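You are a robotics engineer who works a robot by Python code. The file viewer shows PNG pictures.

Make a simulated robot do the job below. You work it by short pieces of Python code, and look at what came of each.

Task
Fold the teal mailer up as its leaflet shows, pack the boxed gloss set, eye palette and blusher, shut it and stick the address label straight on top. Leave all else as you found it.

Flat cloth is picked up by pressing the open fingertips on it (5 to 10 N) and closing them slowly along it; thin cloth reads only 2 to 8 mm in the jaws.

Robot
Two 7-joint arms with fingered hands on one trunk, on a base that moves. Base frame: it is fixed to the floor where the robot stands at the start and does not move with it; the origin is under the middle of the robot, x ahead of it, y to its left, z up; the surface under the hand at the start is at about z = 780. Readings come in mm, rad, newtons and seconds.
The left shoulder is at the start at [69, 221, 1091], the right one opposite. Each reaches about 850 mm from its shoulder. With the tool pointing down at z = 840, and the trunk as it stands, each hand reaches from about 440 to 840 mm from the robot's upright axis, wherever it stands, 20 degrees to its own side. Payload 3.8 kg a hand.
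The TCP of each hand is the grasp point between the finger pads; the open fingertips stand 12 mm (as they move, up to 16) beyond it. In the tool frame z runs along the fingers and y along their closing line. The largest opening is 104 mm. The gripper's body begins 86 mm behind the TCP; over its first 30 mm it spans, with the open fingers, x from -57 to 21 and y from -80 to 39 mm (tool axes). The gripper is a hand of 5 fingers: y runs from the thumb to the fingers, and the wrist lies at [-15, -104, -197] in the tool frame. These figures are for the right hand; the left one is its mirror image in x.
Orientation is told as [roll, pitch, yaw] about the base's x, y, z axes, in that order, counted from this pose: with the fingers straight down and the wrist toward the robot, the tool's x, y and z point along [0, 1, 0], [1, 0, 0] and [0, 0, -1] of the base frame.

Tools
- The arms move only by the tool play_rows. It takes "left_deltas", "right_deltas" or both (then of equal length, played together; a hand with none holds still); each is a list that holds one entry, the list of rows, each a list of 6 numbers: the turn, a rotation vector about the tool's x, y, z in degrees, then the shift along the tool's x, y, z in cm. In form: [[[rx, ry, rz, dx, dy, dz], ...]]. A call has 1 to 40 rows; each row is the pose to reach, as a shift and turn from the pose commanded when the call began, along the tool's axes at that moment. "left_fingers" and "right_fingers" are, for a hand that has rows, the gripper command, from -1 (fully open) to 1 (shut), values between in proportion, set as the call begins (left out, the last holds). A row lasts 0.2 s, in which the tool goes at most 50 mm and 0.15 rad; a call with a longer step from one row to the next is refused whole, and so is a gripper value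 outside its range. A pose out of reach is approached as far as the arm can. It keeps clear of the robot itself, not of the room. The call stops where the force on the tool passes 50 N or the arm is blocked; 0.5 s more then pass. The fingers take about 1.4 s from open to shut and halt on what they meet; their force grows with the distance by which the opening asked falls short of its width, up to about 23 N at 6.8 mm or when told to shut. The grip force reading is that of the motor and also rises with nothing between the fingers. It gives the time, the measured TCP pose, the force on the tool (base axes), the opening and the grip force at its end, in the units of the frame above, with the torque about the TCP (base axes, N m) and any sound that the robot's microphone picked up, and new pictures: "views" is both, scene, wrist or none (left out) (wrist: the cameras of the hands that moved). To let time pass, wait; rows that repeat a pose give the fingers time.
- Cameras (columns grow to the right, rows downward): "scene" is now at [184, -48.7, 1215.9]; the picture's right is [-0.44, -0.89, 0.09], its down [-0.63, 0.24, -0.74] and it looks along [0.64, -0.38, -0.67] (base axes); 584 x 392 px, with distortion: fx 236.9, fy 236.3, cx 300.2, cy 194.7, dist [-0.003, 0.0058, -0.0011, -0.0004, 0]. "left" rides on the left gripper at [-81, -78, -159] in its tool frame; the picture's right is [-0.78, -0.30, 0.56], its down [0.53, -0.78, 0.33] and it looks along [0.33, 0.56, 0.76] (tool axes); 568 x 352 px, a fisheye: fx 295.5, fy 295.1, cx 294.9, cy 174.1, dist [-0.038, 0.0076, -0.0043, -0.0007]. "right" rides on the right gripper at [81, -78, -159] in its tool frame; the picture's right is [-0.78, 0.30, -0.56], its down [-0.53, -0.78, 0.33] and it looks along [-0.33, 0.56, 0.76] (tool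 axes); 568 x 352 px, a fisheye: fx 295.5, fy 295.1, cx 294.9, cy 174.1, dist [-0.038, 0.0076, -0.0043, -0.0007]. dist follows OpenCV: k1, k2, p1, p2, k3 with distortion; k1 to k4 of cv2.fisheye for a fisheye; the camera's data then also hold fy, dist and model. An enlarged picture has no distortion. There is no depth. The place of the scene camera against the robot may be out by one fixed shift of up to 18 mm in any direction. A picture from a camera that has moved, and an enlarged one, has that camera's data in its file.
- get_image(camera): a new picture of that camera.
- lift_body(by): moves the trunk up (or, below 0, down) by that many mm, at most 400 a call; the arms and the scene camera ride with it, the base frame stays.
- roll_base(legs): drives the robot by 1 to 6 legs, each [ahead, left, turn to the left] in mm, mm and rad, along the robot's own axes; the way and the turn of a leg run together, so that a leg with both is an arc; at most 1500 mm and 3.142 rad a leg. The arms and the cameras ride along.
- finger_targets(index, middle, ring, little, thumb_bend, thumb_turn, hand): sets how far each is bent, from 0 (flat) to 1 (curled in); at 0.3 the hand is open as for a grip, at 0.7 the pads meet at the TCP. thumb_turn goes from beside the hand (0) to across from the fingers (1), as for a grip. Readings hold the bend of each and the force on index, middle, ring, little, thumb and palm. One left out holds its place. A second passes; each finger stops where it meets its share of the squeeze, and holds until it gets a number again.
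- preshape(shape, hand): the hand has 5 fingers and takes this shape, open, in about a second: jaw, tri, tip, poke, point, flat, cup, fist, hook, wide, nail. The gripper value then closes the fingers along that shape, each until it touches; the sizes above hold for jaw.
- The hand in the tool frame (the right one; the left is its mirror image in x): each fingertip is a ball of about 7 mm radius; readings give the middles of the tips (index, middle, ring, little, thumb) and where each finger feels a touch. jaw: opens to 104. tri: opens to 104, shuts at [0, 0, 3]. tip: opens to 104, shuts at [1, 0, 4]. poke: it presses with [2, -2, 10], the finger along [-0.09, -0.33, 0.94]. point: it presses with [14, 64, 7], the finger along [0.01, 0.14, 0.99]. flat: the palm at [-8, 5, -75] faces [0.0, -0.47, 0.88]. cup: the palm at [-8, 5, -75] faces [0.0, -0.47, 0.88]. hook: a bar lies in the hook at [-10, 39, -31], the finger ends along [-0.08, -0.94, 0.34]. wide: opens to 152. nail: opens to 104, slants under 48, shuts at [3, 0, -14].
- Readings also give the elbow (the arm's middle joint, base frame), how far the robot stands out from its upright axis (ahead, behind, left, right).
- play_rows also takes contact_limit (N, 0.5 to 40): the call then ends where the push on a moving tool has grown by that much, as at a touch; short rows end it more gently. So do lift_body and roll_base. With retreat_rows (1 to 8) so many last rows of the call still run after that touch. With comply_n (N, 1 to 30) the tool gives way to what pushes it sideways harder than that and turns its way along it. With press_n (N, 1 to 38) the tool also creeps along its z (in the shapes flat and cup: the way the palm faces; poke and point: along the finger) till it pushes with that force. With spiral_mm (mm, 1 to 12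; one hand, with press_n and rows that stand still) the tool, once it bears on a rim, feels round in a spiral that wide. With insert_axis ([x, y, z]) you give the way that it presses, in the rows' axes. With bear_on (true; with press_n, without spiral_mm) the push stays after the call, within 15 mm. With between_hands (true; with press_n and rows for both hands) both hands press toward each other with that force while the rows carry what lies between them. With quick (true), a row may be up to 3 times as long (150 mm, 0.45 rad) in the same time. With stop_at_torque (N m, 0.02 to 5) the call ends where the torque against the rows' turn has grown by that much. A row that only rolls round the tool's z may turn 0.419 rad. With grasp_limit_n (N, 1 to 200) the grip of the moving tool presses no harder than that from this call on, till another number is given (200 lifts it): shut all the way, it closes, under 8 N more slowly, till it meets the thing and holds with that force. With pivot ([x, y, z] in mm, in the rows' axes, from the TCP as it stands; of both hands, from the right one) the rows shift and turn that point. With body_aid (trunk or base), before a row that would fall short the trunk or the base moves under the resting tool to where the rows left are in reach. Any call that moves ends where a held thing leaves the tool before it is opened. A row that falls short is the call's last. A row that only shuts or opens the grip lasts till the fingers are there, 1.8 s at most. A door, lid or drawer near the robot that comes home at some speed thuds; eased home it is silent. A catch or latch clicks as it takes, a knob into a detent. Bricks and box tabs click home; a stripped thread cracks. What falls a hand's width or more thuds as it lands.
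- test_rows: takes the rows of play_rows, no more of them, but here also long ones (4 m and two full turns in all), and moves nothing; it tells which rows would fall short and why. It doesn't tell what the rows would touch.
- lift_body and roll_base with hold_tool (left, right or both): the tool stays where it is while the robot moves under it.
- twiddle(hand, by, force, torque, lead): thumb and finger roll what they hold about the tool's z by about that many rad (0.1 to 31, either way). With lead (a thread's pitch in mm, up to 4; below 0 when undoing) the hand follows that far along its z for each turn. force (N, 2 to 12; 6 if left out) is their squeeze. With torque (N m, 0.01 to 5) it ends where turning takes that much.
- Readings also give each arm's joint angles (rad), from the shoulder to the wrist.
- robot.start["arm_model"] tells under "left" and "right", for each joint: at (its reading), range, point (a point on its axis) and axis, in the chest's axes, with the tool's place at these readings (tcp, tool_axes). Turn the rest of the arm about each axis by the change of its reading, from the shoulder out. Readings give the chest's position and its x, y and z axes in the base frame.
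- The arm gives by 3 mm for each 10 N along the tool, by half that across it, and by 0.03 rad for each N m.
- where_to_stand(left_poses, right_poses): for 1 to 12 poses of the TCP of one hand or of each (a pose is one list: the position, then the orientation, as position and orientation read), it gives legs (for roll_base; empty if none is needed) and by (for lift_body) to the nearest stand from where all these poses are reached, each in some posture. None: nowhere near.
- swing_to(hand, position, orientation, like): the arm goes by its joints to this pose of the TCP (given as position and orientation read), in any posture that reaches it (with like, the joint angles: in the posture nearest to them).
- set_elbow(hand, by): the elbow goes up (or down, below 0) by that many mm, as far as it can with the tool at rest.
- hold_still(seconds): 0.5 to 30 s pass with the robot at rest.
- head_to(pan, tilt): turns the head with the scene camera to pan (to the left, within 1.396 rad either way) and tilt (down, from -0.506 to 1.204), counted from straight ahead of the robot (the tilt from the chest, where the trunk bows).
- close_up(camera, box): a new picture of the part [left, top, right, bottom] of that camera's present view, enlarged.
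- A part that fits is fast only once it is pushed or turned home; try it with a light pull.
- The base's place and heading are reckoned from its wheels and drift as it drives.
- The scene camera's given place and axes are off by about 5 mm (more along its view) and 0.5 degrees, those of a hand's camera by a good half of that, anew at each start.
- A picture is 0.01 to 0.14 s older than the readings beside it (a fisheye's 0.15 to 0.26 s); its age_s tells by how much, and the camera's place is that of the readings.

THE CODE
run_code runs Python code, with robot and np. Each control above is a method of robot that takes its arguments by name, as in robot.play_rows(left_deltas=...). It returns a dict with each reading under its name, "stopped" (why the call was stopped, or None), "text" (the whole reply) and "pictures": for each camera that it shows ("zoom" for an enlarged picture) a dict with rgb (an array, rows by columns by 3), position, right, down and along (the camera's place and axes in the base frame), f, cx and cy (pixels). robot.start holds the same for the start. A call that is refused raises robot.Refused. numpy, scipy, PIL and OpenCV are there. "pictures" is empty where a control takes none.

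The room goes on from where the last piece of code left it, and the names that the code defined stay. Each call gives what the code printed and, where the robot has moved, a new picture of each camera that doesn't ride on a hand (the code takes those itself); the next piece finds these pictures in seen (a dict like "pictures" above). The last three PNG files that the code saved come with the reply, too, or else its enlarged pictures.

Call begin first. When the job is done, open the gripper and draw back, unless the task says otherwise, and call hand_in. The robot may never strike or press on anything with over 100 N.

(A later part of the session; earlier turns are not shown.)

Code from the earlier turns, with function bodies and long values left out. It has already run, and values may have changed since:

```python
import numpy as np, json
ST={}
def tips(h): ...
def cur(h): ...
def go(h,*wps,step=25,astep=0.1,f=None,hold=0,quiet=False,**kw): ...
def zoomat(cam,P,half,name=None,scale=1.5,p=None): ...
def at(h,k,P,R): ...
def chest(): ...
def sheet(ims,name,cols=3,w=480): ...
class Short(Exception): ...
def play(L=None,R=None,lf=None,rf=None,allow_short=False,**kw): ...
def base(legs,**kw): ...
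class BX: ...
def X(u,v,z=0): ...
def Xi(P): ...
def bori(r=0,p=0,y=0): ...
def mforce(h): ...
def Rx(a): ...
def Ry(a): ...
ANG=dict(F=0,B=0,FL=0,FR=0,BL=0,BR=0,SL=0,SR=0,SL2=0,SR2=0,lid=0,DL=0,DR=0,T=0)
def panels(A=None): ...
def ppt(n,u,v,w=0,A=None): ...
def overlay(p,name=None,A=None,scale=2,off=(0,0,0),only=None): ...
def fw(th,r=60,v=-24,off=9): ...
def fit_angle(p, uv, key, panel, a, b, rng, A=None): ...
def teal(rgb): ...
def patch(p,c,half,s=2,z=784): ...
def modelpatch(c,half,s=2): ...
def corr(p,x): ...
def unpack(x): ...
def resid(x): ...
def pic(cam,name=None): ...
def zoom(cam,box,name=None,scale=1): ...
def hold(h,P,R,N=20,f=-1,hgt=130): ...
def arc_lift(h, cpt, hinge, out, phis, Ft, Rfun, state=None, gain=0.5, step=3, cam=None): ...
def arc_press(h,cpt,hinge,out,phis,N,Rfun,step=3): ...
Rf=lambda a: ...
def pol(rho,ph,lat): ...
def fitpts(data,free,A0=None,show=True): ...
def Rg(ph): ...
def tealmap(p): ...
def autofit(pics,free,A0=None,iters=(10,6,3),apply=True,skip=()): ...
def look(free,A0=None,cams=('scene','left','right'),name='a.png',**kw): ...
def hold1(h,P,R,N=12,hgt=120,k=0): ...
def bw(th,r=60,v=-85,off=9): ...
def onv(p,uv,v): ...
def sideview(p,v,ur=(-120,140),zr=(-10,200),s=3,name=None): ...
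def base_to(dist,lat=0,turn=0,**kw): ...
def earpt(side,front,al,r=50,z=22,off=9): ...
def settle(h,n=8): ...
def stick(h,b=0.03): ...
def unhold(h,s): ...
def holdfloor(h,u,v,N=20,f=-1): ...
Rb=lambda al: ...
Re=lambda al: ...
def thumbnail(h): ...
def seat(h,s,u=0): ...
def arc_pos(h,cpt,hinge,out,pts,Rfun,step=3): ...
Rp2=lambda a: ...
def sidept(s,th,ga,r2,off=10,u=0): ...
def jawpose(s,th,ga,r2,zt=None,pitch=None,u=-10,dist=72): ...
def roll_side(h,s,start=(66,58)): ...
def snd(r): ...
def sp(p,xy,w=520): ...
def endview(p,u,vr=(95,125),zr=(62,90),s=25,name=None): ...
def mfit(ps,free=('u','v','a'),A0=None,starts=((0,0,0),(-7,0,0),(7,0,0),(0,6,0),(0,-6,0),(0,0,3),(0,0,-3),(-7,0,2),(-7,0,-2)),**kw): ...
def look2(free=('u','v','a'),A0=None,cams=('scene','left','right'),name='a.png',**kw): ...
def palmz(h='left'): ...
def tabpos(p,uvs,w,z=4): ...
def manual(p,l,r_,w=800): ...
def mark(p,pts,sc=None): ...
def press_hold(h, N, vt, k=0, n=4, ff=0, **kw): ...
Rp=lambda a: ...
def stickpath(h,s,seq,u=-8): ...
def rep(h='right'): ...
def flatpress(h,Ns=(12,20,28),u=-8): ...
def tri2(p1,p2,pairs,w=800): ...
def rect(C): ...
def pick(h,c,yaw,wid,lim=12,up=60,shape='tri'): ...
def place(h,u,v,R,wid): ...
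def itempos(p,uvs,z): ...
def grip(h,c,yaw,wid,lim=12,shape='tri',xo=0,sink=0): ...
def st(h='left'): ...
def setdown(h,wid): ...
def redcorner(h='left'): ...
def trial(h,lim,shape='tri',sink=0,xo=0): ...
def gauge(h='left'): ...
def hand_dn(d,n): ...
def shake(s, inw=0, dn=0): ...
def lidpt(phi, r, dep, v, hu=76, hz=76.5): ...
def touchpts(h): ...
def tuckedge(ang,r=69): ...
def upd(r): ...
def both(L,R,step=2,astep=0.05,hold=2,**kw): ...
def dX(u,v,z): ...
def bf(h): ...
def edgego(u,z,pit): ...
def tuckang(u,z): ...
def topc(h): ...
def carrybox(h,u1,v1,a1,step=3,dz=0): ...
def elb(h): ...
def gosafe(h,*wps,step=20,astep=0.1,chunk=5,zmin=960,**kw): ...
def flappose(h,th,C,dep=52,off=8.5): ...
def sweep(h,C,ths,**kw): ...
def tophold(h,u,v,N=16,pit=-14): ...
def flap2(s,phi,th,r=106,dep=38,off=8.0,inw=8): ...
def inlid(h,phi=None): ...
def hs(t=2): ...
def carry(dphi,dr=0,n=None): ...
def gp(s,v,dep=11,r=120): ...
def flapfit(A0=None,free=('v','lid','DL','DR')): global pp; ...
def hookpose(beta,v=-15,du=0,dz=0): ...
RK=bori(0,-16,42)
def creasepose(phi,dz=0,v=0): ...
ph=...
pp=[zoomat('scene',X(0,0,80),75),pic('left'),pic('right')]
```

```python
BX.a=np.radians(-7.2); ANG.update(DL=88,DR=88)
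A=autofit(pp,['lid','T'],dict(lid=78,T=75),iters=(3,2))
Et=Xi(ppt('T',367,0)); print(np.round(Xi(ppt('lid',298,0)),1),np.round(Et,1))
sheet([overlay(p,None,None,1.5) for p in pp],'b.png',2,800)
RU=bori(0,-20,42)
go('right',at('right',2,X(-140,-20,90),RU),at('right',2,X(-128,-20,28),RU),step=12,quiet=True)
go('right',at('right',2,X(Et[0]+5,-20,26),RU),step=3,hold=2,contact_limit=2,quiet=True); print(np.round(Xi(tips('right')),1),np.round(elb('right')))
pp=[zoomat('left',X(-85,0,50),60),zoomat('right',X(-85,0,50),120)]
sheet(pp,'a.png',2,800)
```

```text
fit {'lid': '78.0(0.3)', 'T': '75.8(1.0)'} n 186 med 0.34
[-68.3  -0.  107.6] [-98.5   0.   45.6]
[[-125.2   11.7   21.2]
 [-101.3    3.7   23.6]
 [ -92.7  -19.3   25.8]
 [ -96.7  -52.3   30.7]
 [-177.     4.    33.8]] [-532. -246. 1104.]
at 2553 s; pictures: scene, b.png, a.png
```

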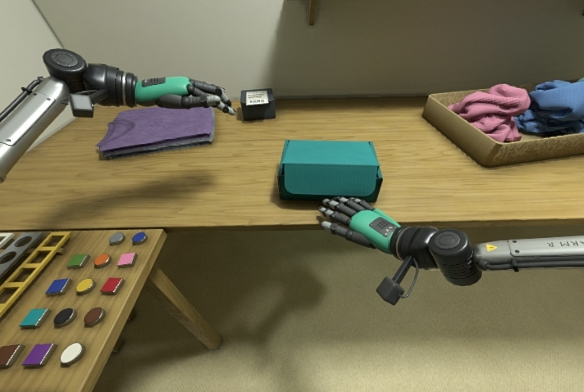

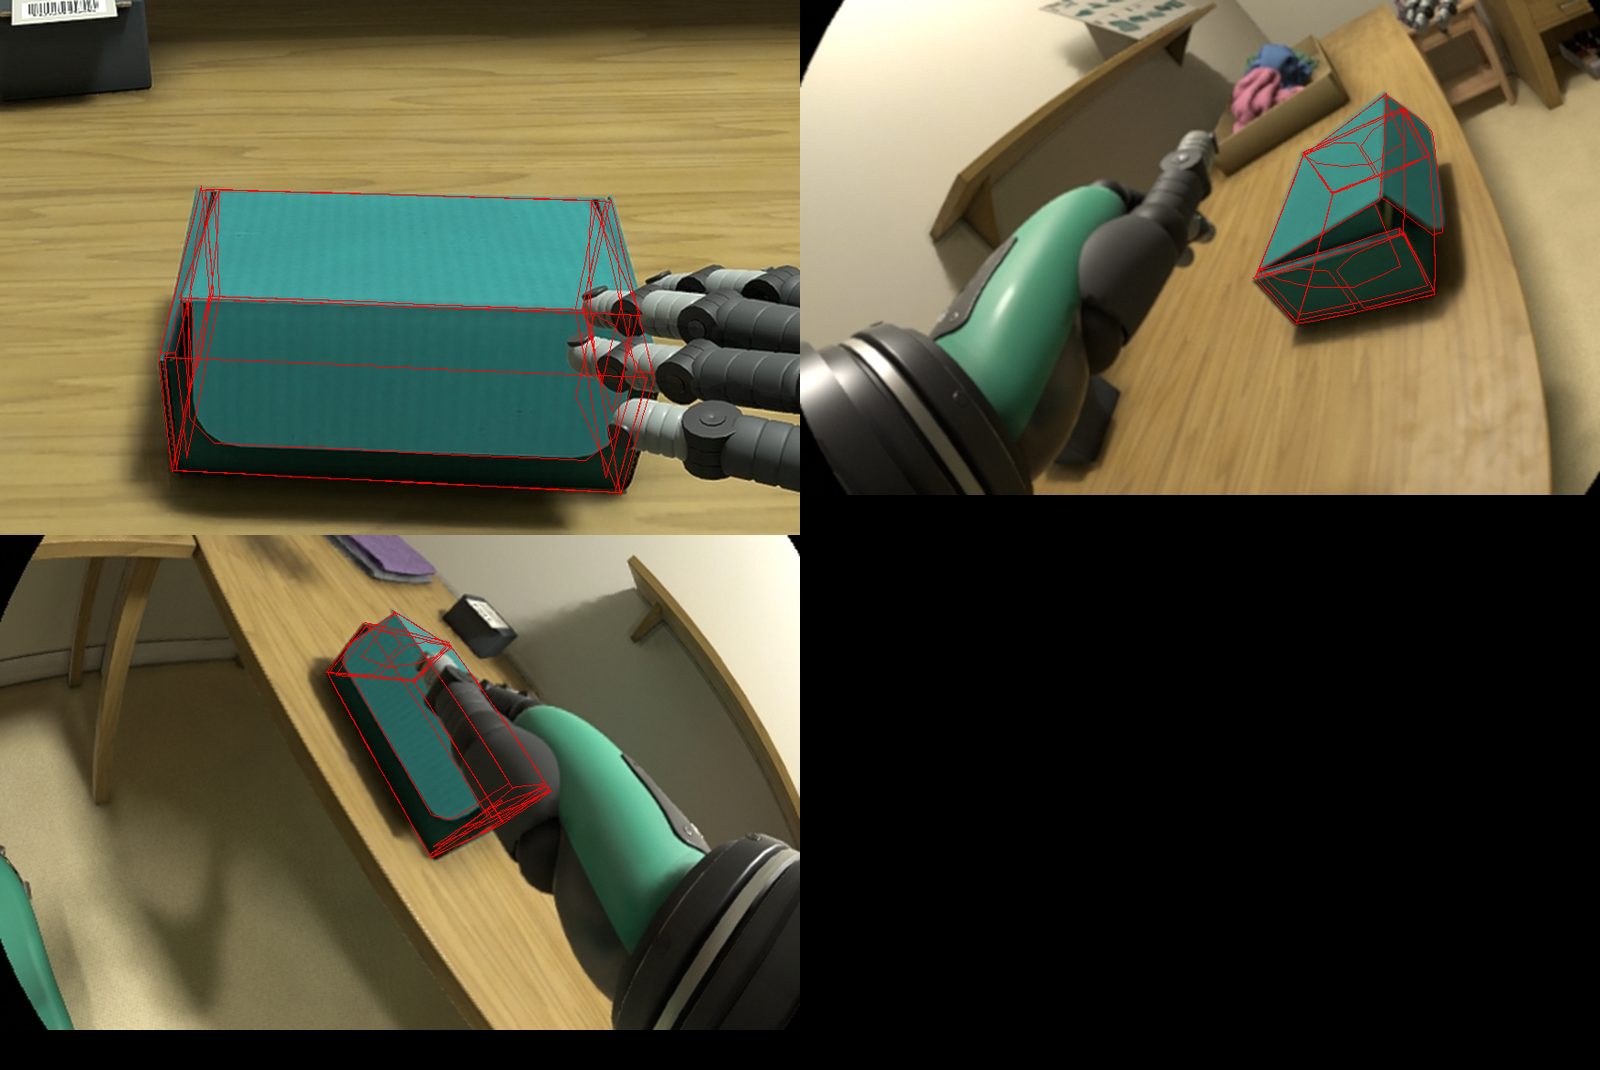

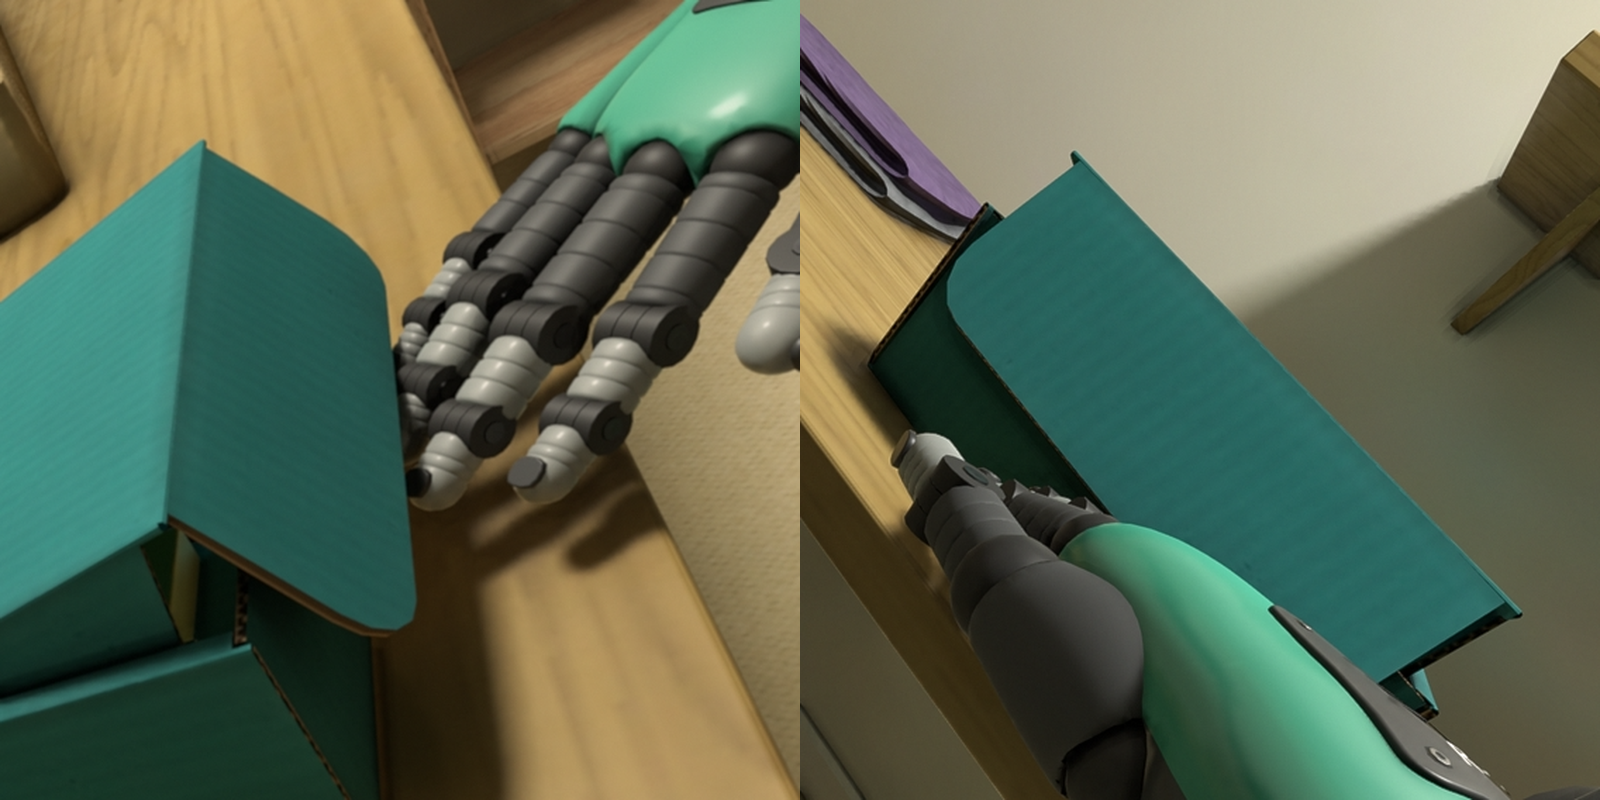

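```python
for z,u in ((45,-94),(62,-95.5),(80,-95.5),(102,-93.5)):
    go('right',at('right',2,X(u,-20,z),RU),step=2,hold=2,quiet=True); print(z,bf('right'),ST['right_finger forces'],touchpts('right')[1:4])
pp=[zoomat('scene',X(0,0,80),75),pic('left'),pic('right')]
sheet([overlay(p,None,dict(lid=57,T=74),1.5) for p in pp],'a.png',2,800)
```

```text
45 [0.2 0.2 0. ] [0.0, 0.1, 0.0, 0.0, 0.0, 0.1] [[-102.2, 4.8, 39.8], None, None]
62 [ 0.2  0.1 -0.3] [0.0, 0.0, 0.0, 0.0, 0.0, 0.0] [[-103.7, 3.8, 56.2], None, None]
80 [-0.   0.1 -0.2] [0.0, 0.0, 0.1, 0.1, 0.0, 0.0] [[-102.7, 3.7, 75.7], None, None]
102 [0.  0.2 0. ] [0.1, 0.1, 0.0, 0.0, 0.1, 0.1] [[-99.3, 3.7, 101.2], None, None]
at 2564 s; pictures: scene, a.png
```

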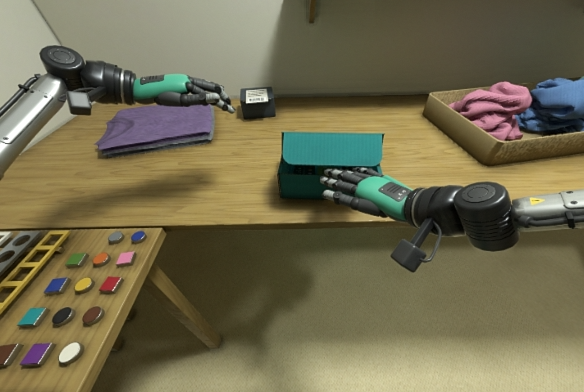

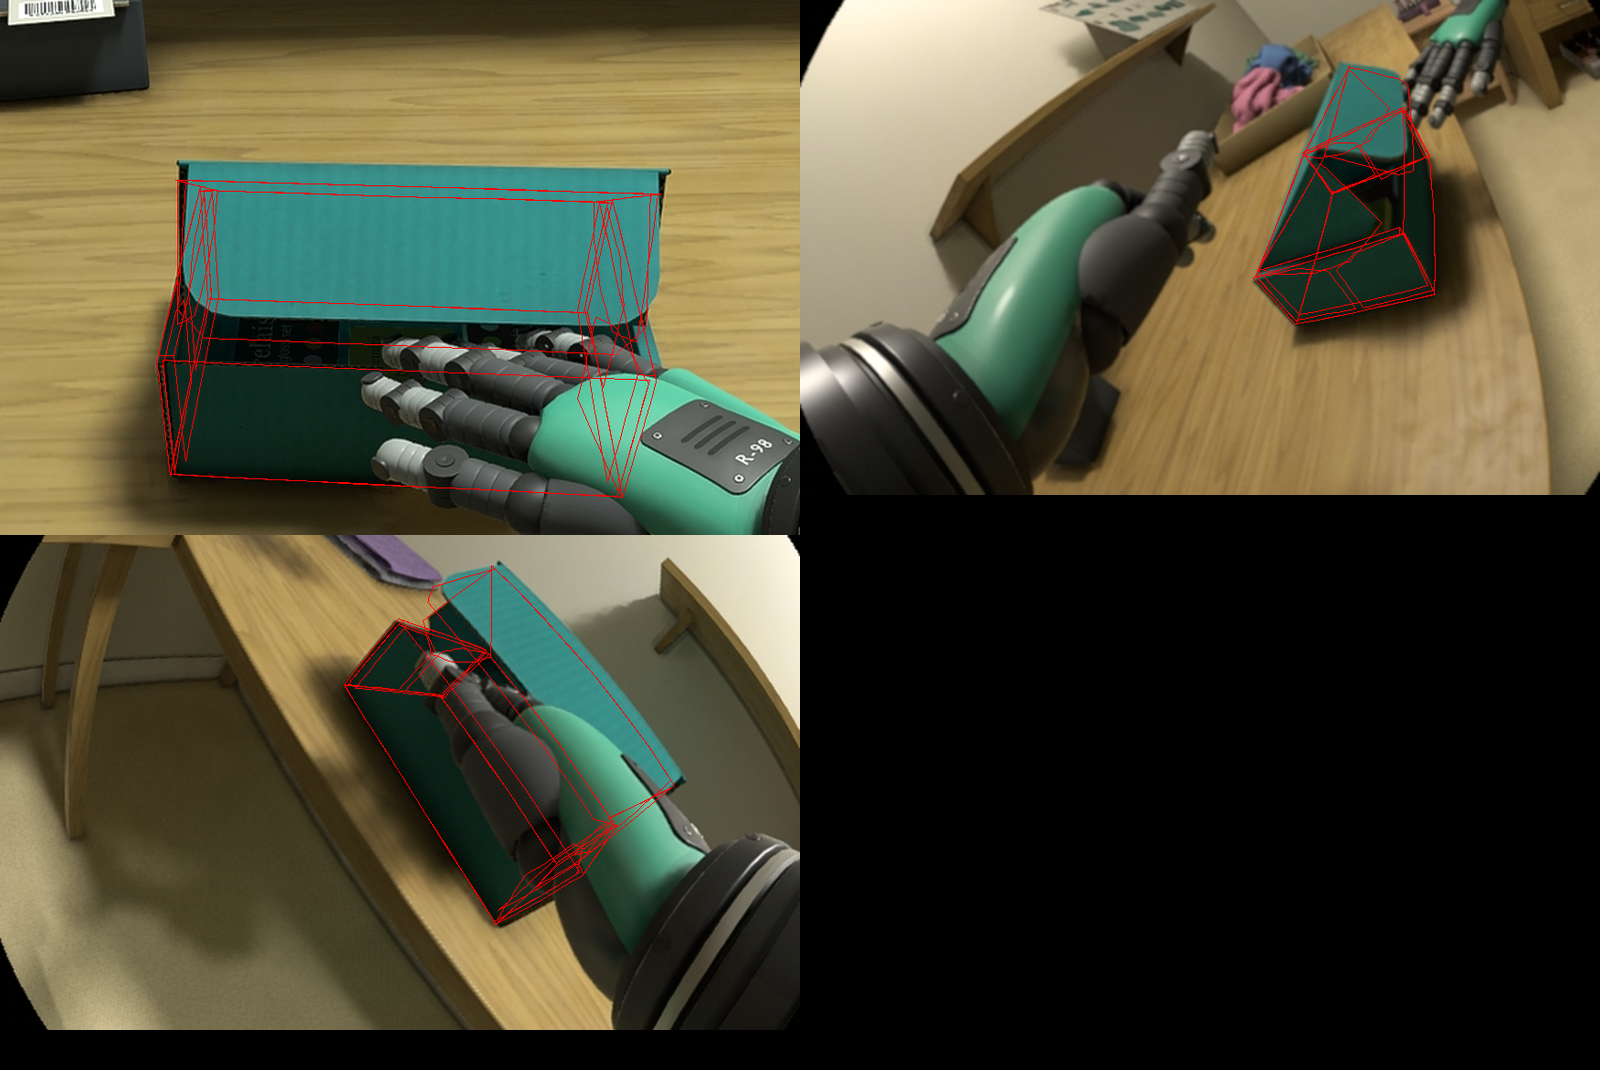

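```python
go('right',at('right',2,X(-135,-25,100),RU),step=6,quiet=True,hold=2)
pp=[zoomat('scene',X(0,0,80),75),pic('left'),pic('right')]
A=autofit(pp,['u','v','a','lid','T'],dict(lid=52,T=76),iters=(4,3,2))
sheet([overlay(p,None,None,1.5) for p in pp],'b.png',2,800)
go('right',at('right',2,X(-150,-60,90),RU),step=10,quiet=True)
gosafe('left',(X(-20,170,230),bori(0,-15,-30)),hookpose(30,du=14,dz=80),zmin=950)
r=go('left',hookpose(30,du=12,dz=25),step=6,quiet=True,contact_limit=3)
r=go('left',hookpose(30,du=8,dz=2),step=2,hold=2,contact_limit=3); print(np.round(Xi(tips('left')),1),touchpts('left'))
pp=[pic('scene'),pic('left'),pic('right')]
sheet([overlay(p,None,None,1.5) for p in pp[1:]],'a.png',2,800)
```

```text
fit {'u': '-83.1(0.4)', 'v': '113.7(0.5)', 'a': '-5.9(0.3)', 'lid': '52.7(0.1)', 'T': '76.2(1.5)'} n 186 med 0.47
left elbow [-391.  321. 1075.] [1.798, -0.08, -1.283, 0.618, 0.935, -1.26, 0.73]
t=2581 stop=
 left p=[-54.4  86.  844. ] o=[-0.2  1.9 -6.1] F=[ 0.  -0.4  0.2] open=45.8 ff=[0.0, 0.0, 0.1, 0.0, 0.0, 0.0]
[[ 87.8 -30.3  57. ]
 [ 83.4 -14.2  57.7]
 [ 85.9   3.   60.3]
 [ 94.3  24.7  83.5]
 [ 89.3 -64.2 108.2]] [[86.1, -34.5, 52.5], None, None, None, None]
at 2581 s; pictures: scene, b.png, a.png
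```

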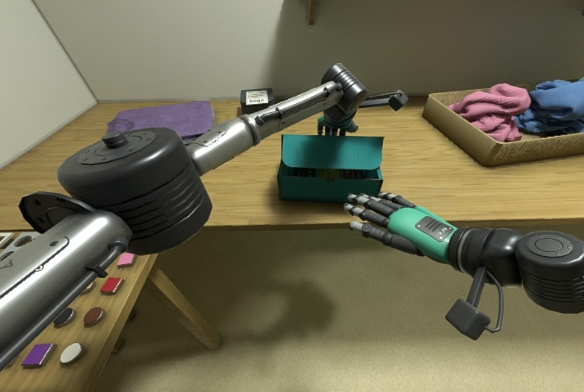

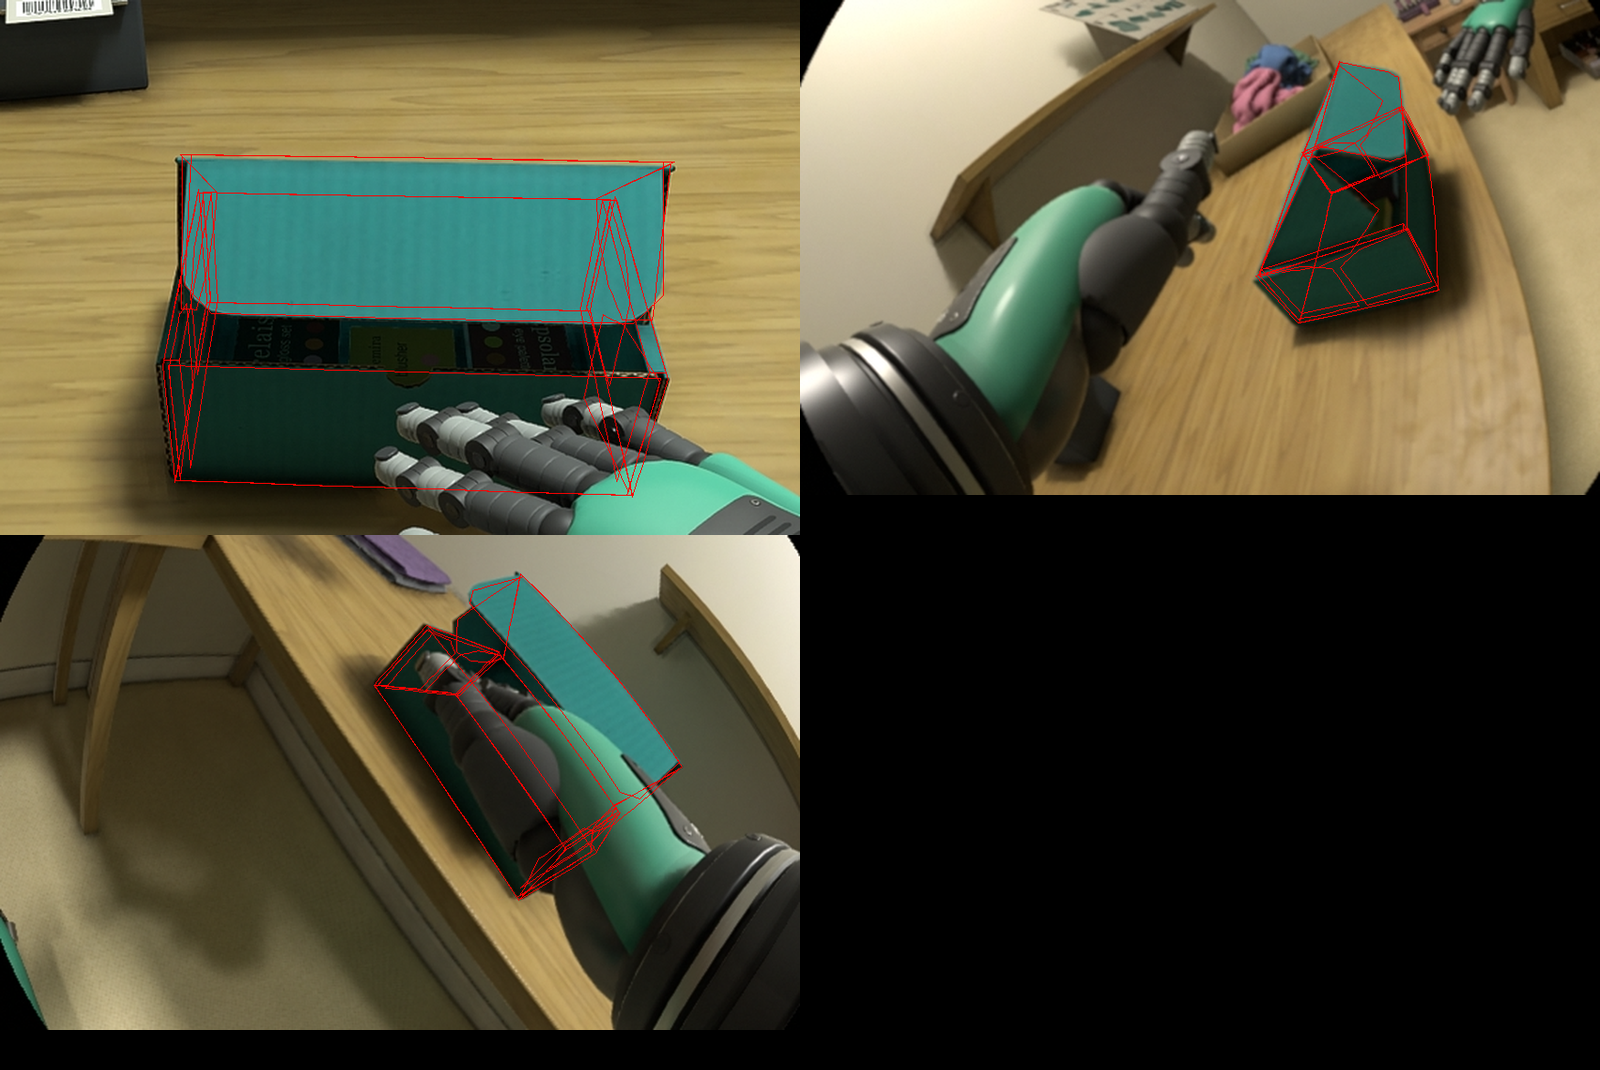

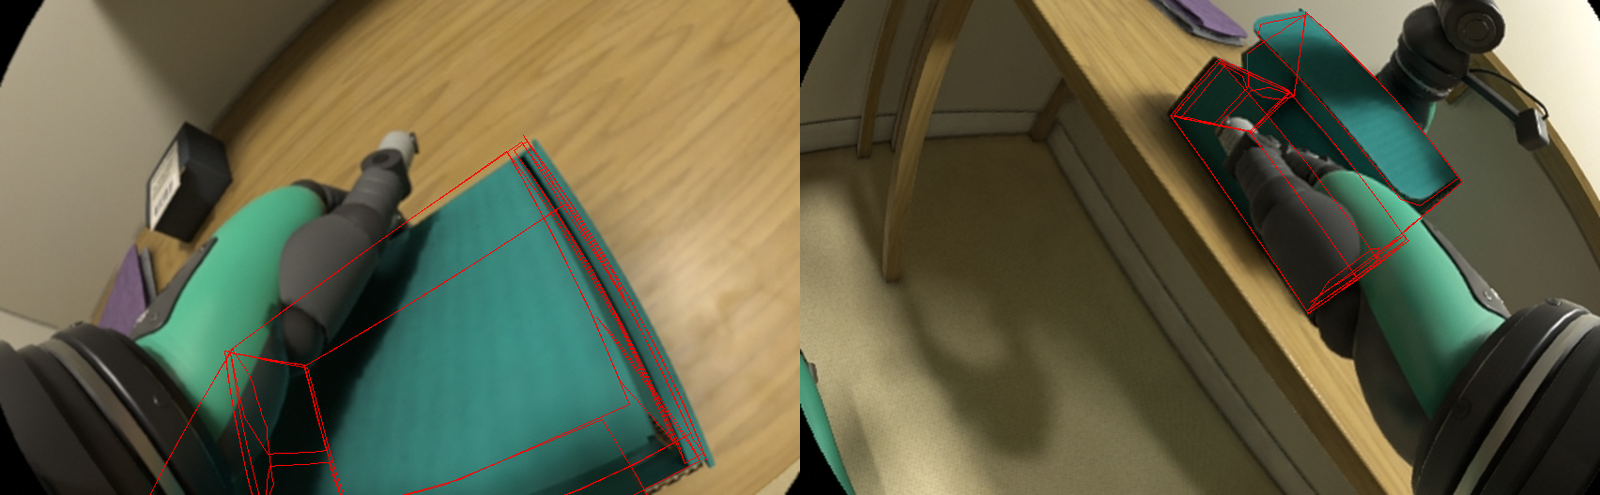

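```python
upd(robot.finger_targets(middle=0.335,hand='left')); settle('left'); print(np.round(Xi(tips('left')),1))
TR=np.array(ST['right_fingertips'][2]); print(TR)
def rp(u,z,v=-16): return (X(u,v,z)-RU@TR,RU)
go('right',rp(-105,58),step=10,quiet=True)
for u in (-90,-87,-85,-83,-81,-79,-77,-75,-73):
    go('right',rp(u,58),step=1.5,hold=3,quiet=True); f=bf('right'); print(u,f,bf('left'),ST['right_finger forces'][1:4],ST['left_finger forces'][:3],np.round(Xi(tips('right')[2]),1))
    if f[0]<-3.2: break
pp=[zoomat('scene',X(0,0,80),75),pic('left'),pic('right')]
sheet([overlay(p,None,None,1.5) for p in pp],'a.png',2,800)
```

```text
[[ 86.1 -31.8  57.5]
 [ 85.8 -14.   56.7]
 [ 85.9   2.7  60.4]
 [ 94.3  24.3  83.6]
 [ 89.3 -64.6 108.2]]
[-31.4  95.4 -19.8]
-90 [-0.2 -0.3 -0. ] [-0.4 -0.   0.1] [0.0, 0.0, 0.0] [0.1, 0.0, 0.0] [-89.4 -15.8  58.3]
-87 [-1.3 -0.1 -0.3] [ 0.4 -0.   0.2] [0.0, 0.3, 0.1] [0.3, 0.0, 0.0] [-86.4 -16.7  66.4]
-85 [-3.   0.3  1.1] [ 2.7 -0.5  0.5] [0.0, 2.4, 0.1] [0.7, 0.0, 0.0] [-85.6 -15.9  63.4]
-83 [-3.  -0.9  0.8] [ 2.7 -0.4  0.5] [0.0, 3.9, 0.0] [1.6, 0.0, 1.1] [-82.7 -17.7  65.8]
-81 [-4.4 -0.7  1.5] [ 3.7 -0.4  0.3] [0.0, 4.9, 0.0] [2.6, 0.2, 0.1] [-81.3 -15.5  63.8]
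at 2597 s; pictures: scene, a.png
```

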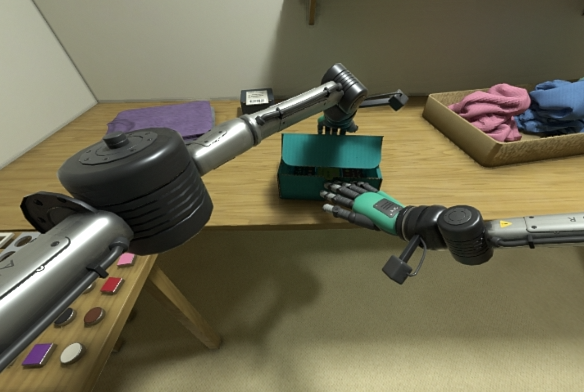

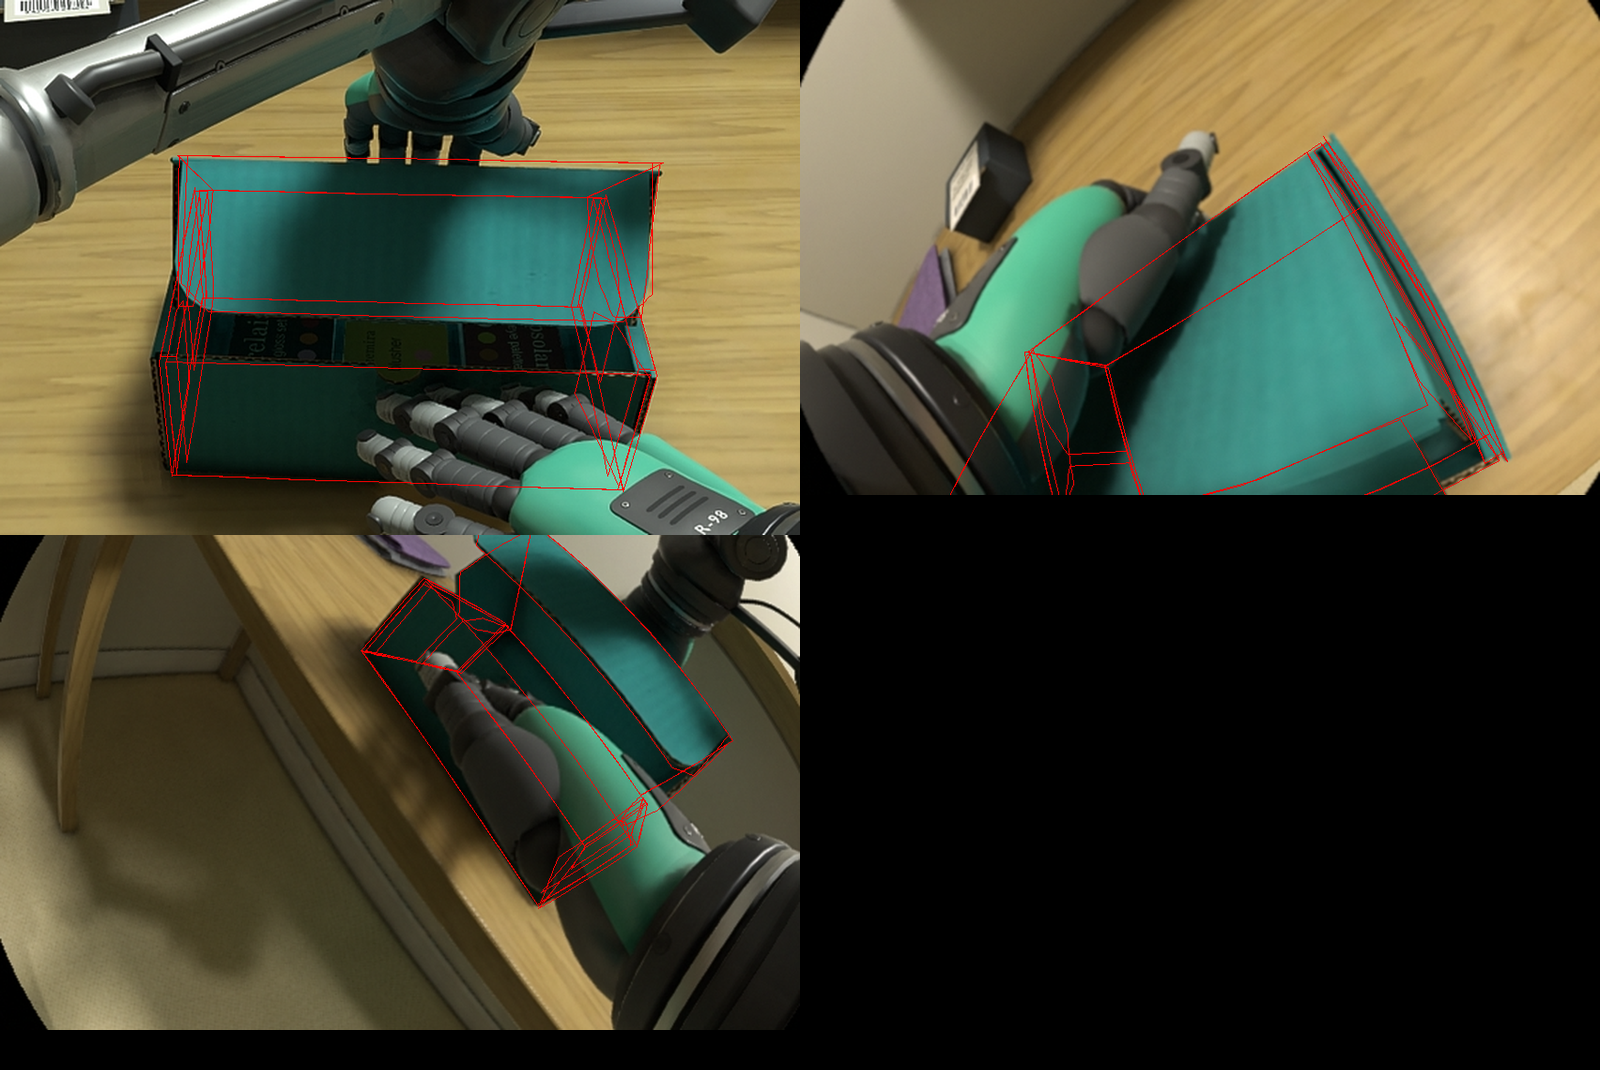

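```python
def tk(phi,th,s,off=8.4,v=-16):
    a=np.radians(phi+th); c=lidpt(phi,147,0,0,hu=75.5,hz=77.5)
    u=c[0]-s*np.sin(a)+off*np.cos(a); z=c[2]+s*np.cos(a)+off*np.sin(a)
    return rp(u+1.4,z-5.5,v)
go('right',rp(-95,58),step=2,quiet=True)
go('right',rp(-130,70),rp(-130,140),tk(53,76,56,off=20),step=10,quiet=True)
go('right',tk(53,76,56),step=2,hold=1,quiet=True); print(bf('right'),ST['right_finger forces'][1:4],touchpts('right')[1:4],np.round(Xi(tips('right')[2]),1))
go('right',tk(54,83,55),tk(55.5,90,54),tk(57.5,98,52.5),step=2,hold=2,quiet=True); print(bf('right'),bf('left'),ST['right_finger forces'][1:4],touchpts('right')[1:4],np.round(Xi(tips('right')[2]),1))
pp=[zoomat('scene',X(-60,0,100),65),pic('left'),pic('right')]
sheet([overlay(p,None,dict(lid=57.5,T=98),1.5,only=['T','F','lid']) for p in pp],'a.png',2,800)
```

```text
[-0.2  0.  -0.1] [0.1, 0.5, 0.0] [None, [-84.3, -16.7, 132.7], None] [-87.7 -17.1 136.3]
[-2.7  0.2  0.3] [2.4 0.  0.3] [0.1, 3.1, 0.1] [None, [-67.3, -14.3, 121.8], None] [-75.3 -16.6 120.5]
at 2608 s; pictures: scene, a.png
```

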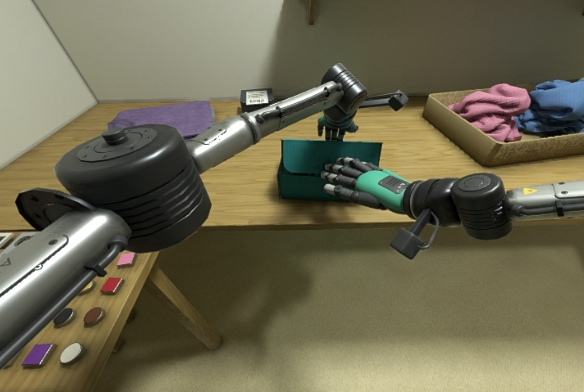

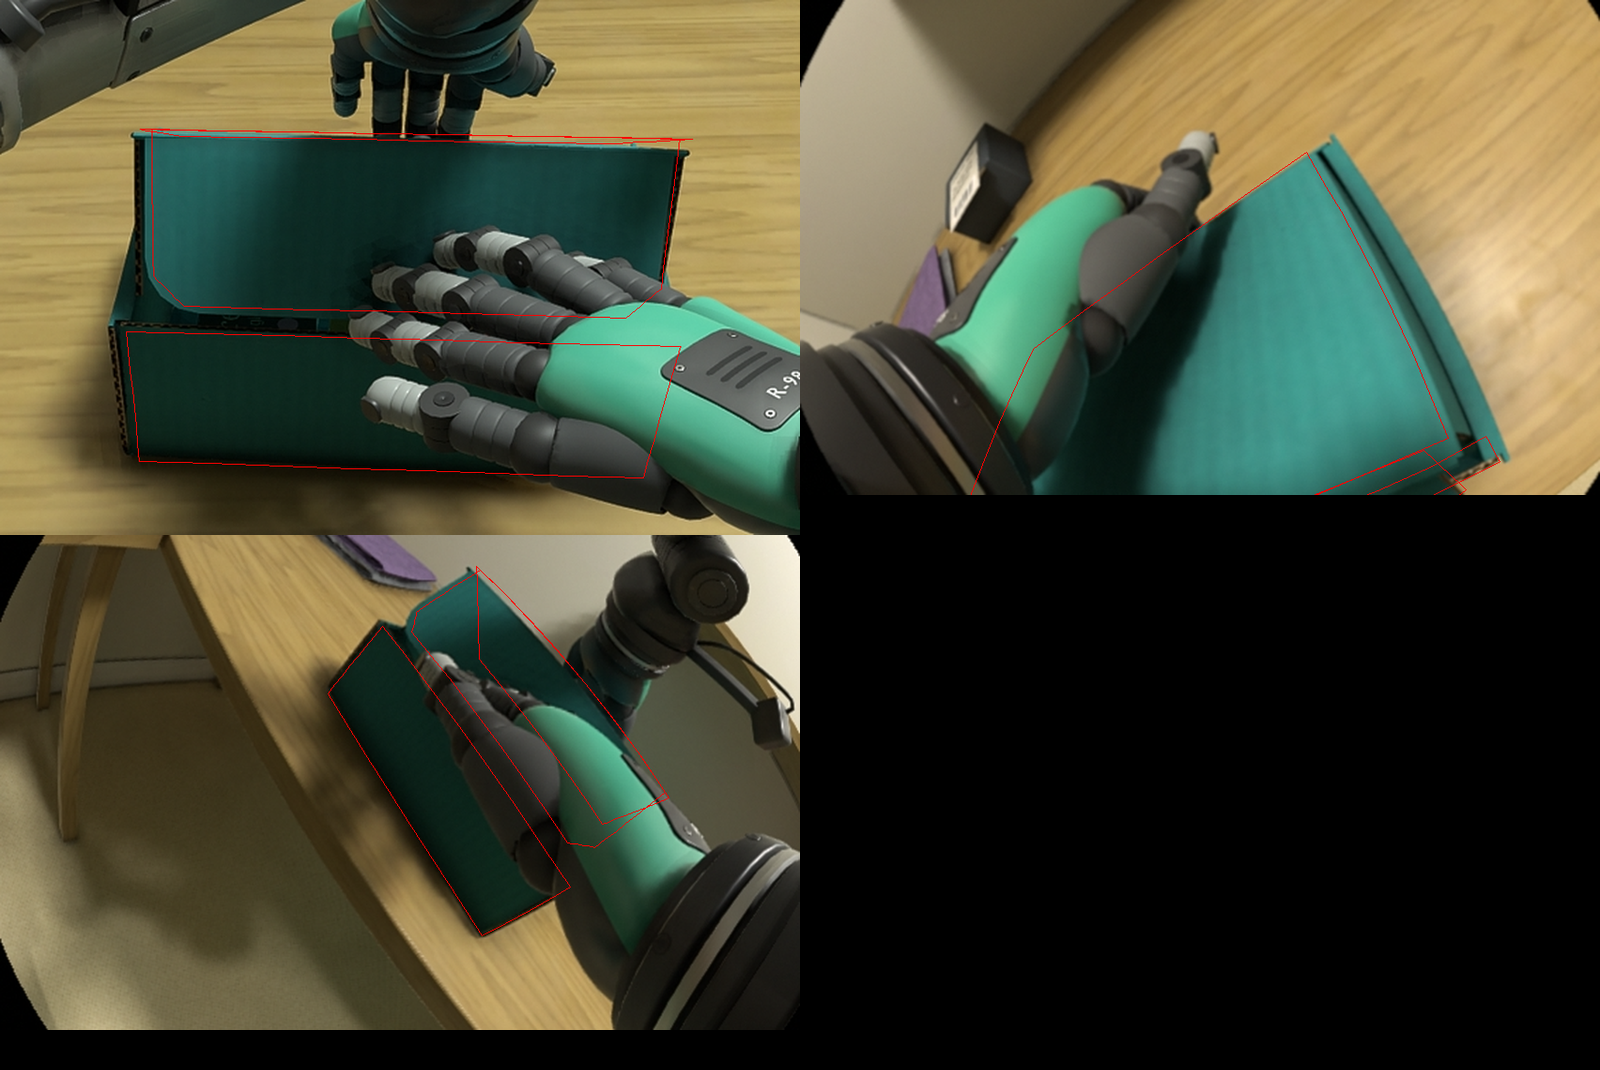

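```python
go('right',tk(59.5,106,52),step=1.5,hold=1,quiet=True); print(bf('right'),np.round(Xi(tips('right')[2]),1))
z1=zoomat('scene',X(-72,90,80),16)
go('right',tk(63.5,106,52),tk(67,105.5,52),step=1.5,hold=2,quiet=True); print(bf('right'),bf('left'),ST['right_finger forces'][1:4],touchpts('right')[1:4],np.round(Xi(tips('right')[2]),1))
pp=[zoomat('scene',X(-60,0,100),65),zoomat('scene',X(-72,90,80),16),zoomat('right',X(-72,70,80),60)]
sheet([z1]+pp,'a.png',2,800)
```

```text
[-5.1 -0.8  1.5] [-70.8 -15.4 104.8]
[-3.9 -0.4  1. ] [4.3 0.3 0.5] [0.1, 3.8, 0.0] [None, [-63.9, -15.3, 88.4], None] [-71.3 -17.9  86. ]
at 2613 s; pictures: scene, a.png
```

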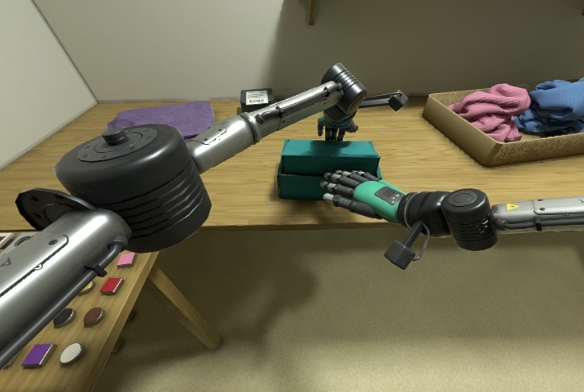

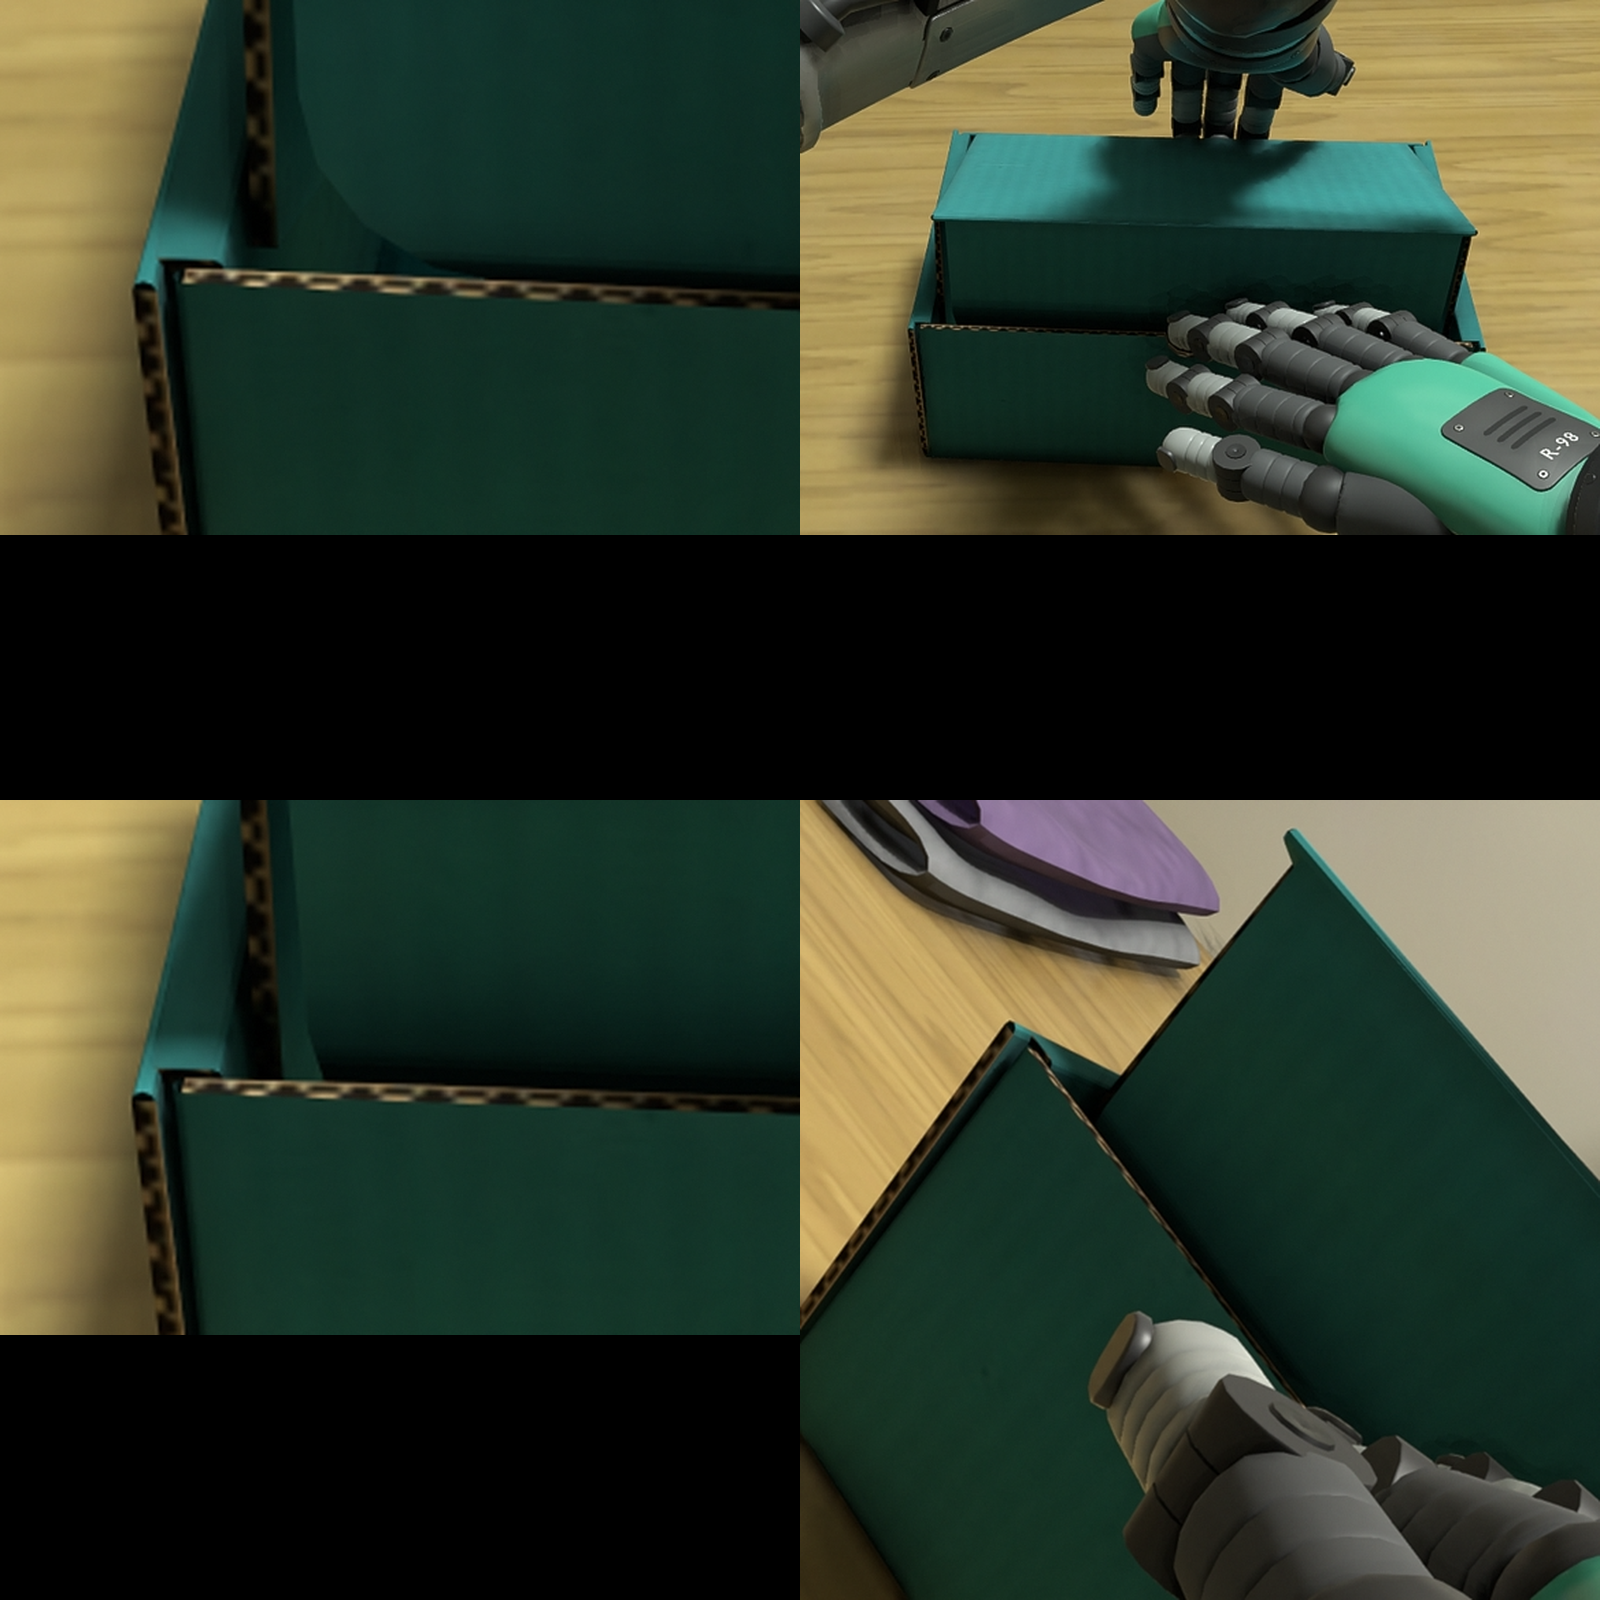

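```python
p0,R0=cur('right')
go('right',p0+dX(-10,0,1),step=3,quiet=True)
TR=np.array([-32.8,98.2,-24.1])
def lp(phi,r=128,dz=0,v=-12):
    P=lidpt(phi,r,-8.6,v,hu=76,hz=77.5); return (X(P[0],P[1],P[2]+dz)-RK@TR,RK)
go('right',p0+dX(-25,0,20),(X(-95,-16,160)-RK@TR,RK),lp(66,dz=22),step=22,quiet=True)
go('right',lp(68),lp(76),lp(84),step=5,hold=1,quiet=True); print(bf('right'),ST['right_finger forces'],touchpts('right'))
for ph in (88,90,91.5):
    go('right',lp(ph),step=1.5,hold=2,quiet=True); f=bf('right'); print(ph,f,ST['right_finger forces'],touchpts('right'))
    if f[2]>5: break
pp=[zoomat('scene',X(-30,0,70),65),pic('left'),pic('right')]
sheet(pp,'a.png',2,800)
```

```text
[0.7 0.5 2.8] [0.0, 2.8, 0.2, 0.0, 0.1, 0.1] [None, [-58.0, 10.4, 97.0], None, None, None]
88 [0.5 0.2 2.5] [0.0, 2.3, 0.1, 0.0, 0.0, 0.0] [None, [-59.9, 10.8, 85.6], None, None, None]
90 [ 0.4 -0.9  2.7] [0.0, 2.5, 0.0, 0.0, 0.0, 0.0] [None, [-58.6, 9.1, 82.6], None, None, None]
91.5 [1.1 0.4 2.5] [0.0, 1.9, 0.1, 0.0, 0.0, 0.0] [None, [-58.5, 10.0, 77.9], None, None, None]
at 2624 s; pictures: scene, a.png
```

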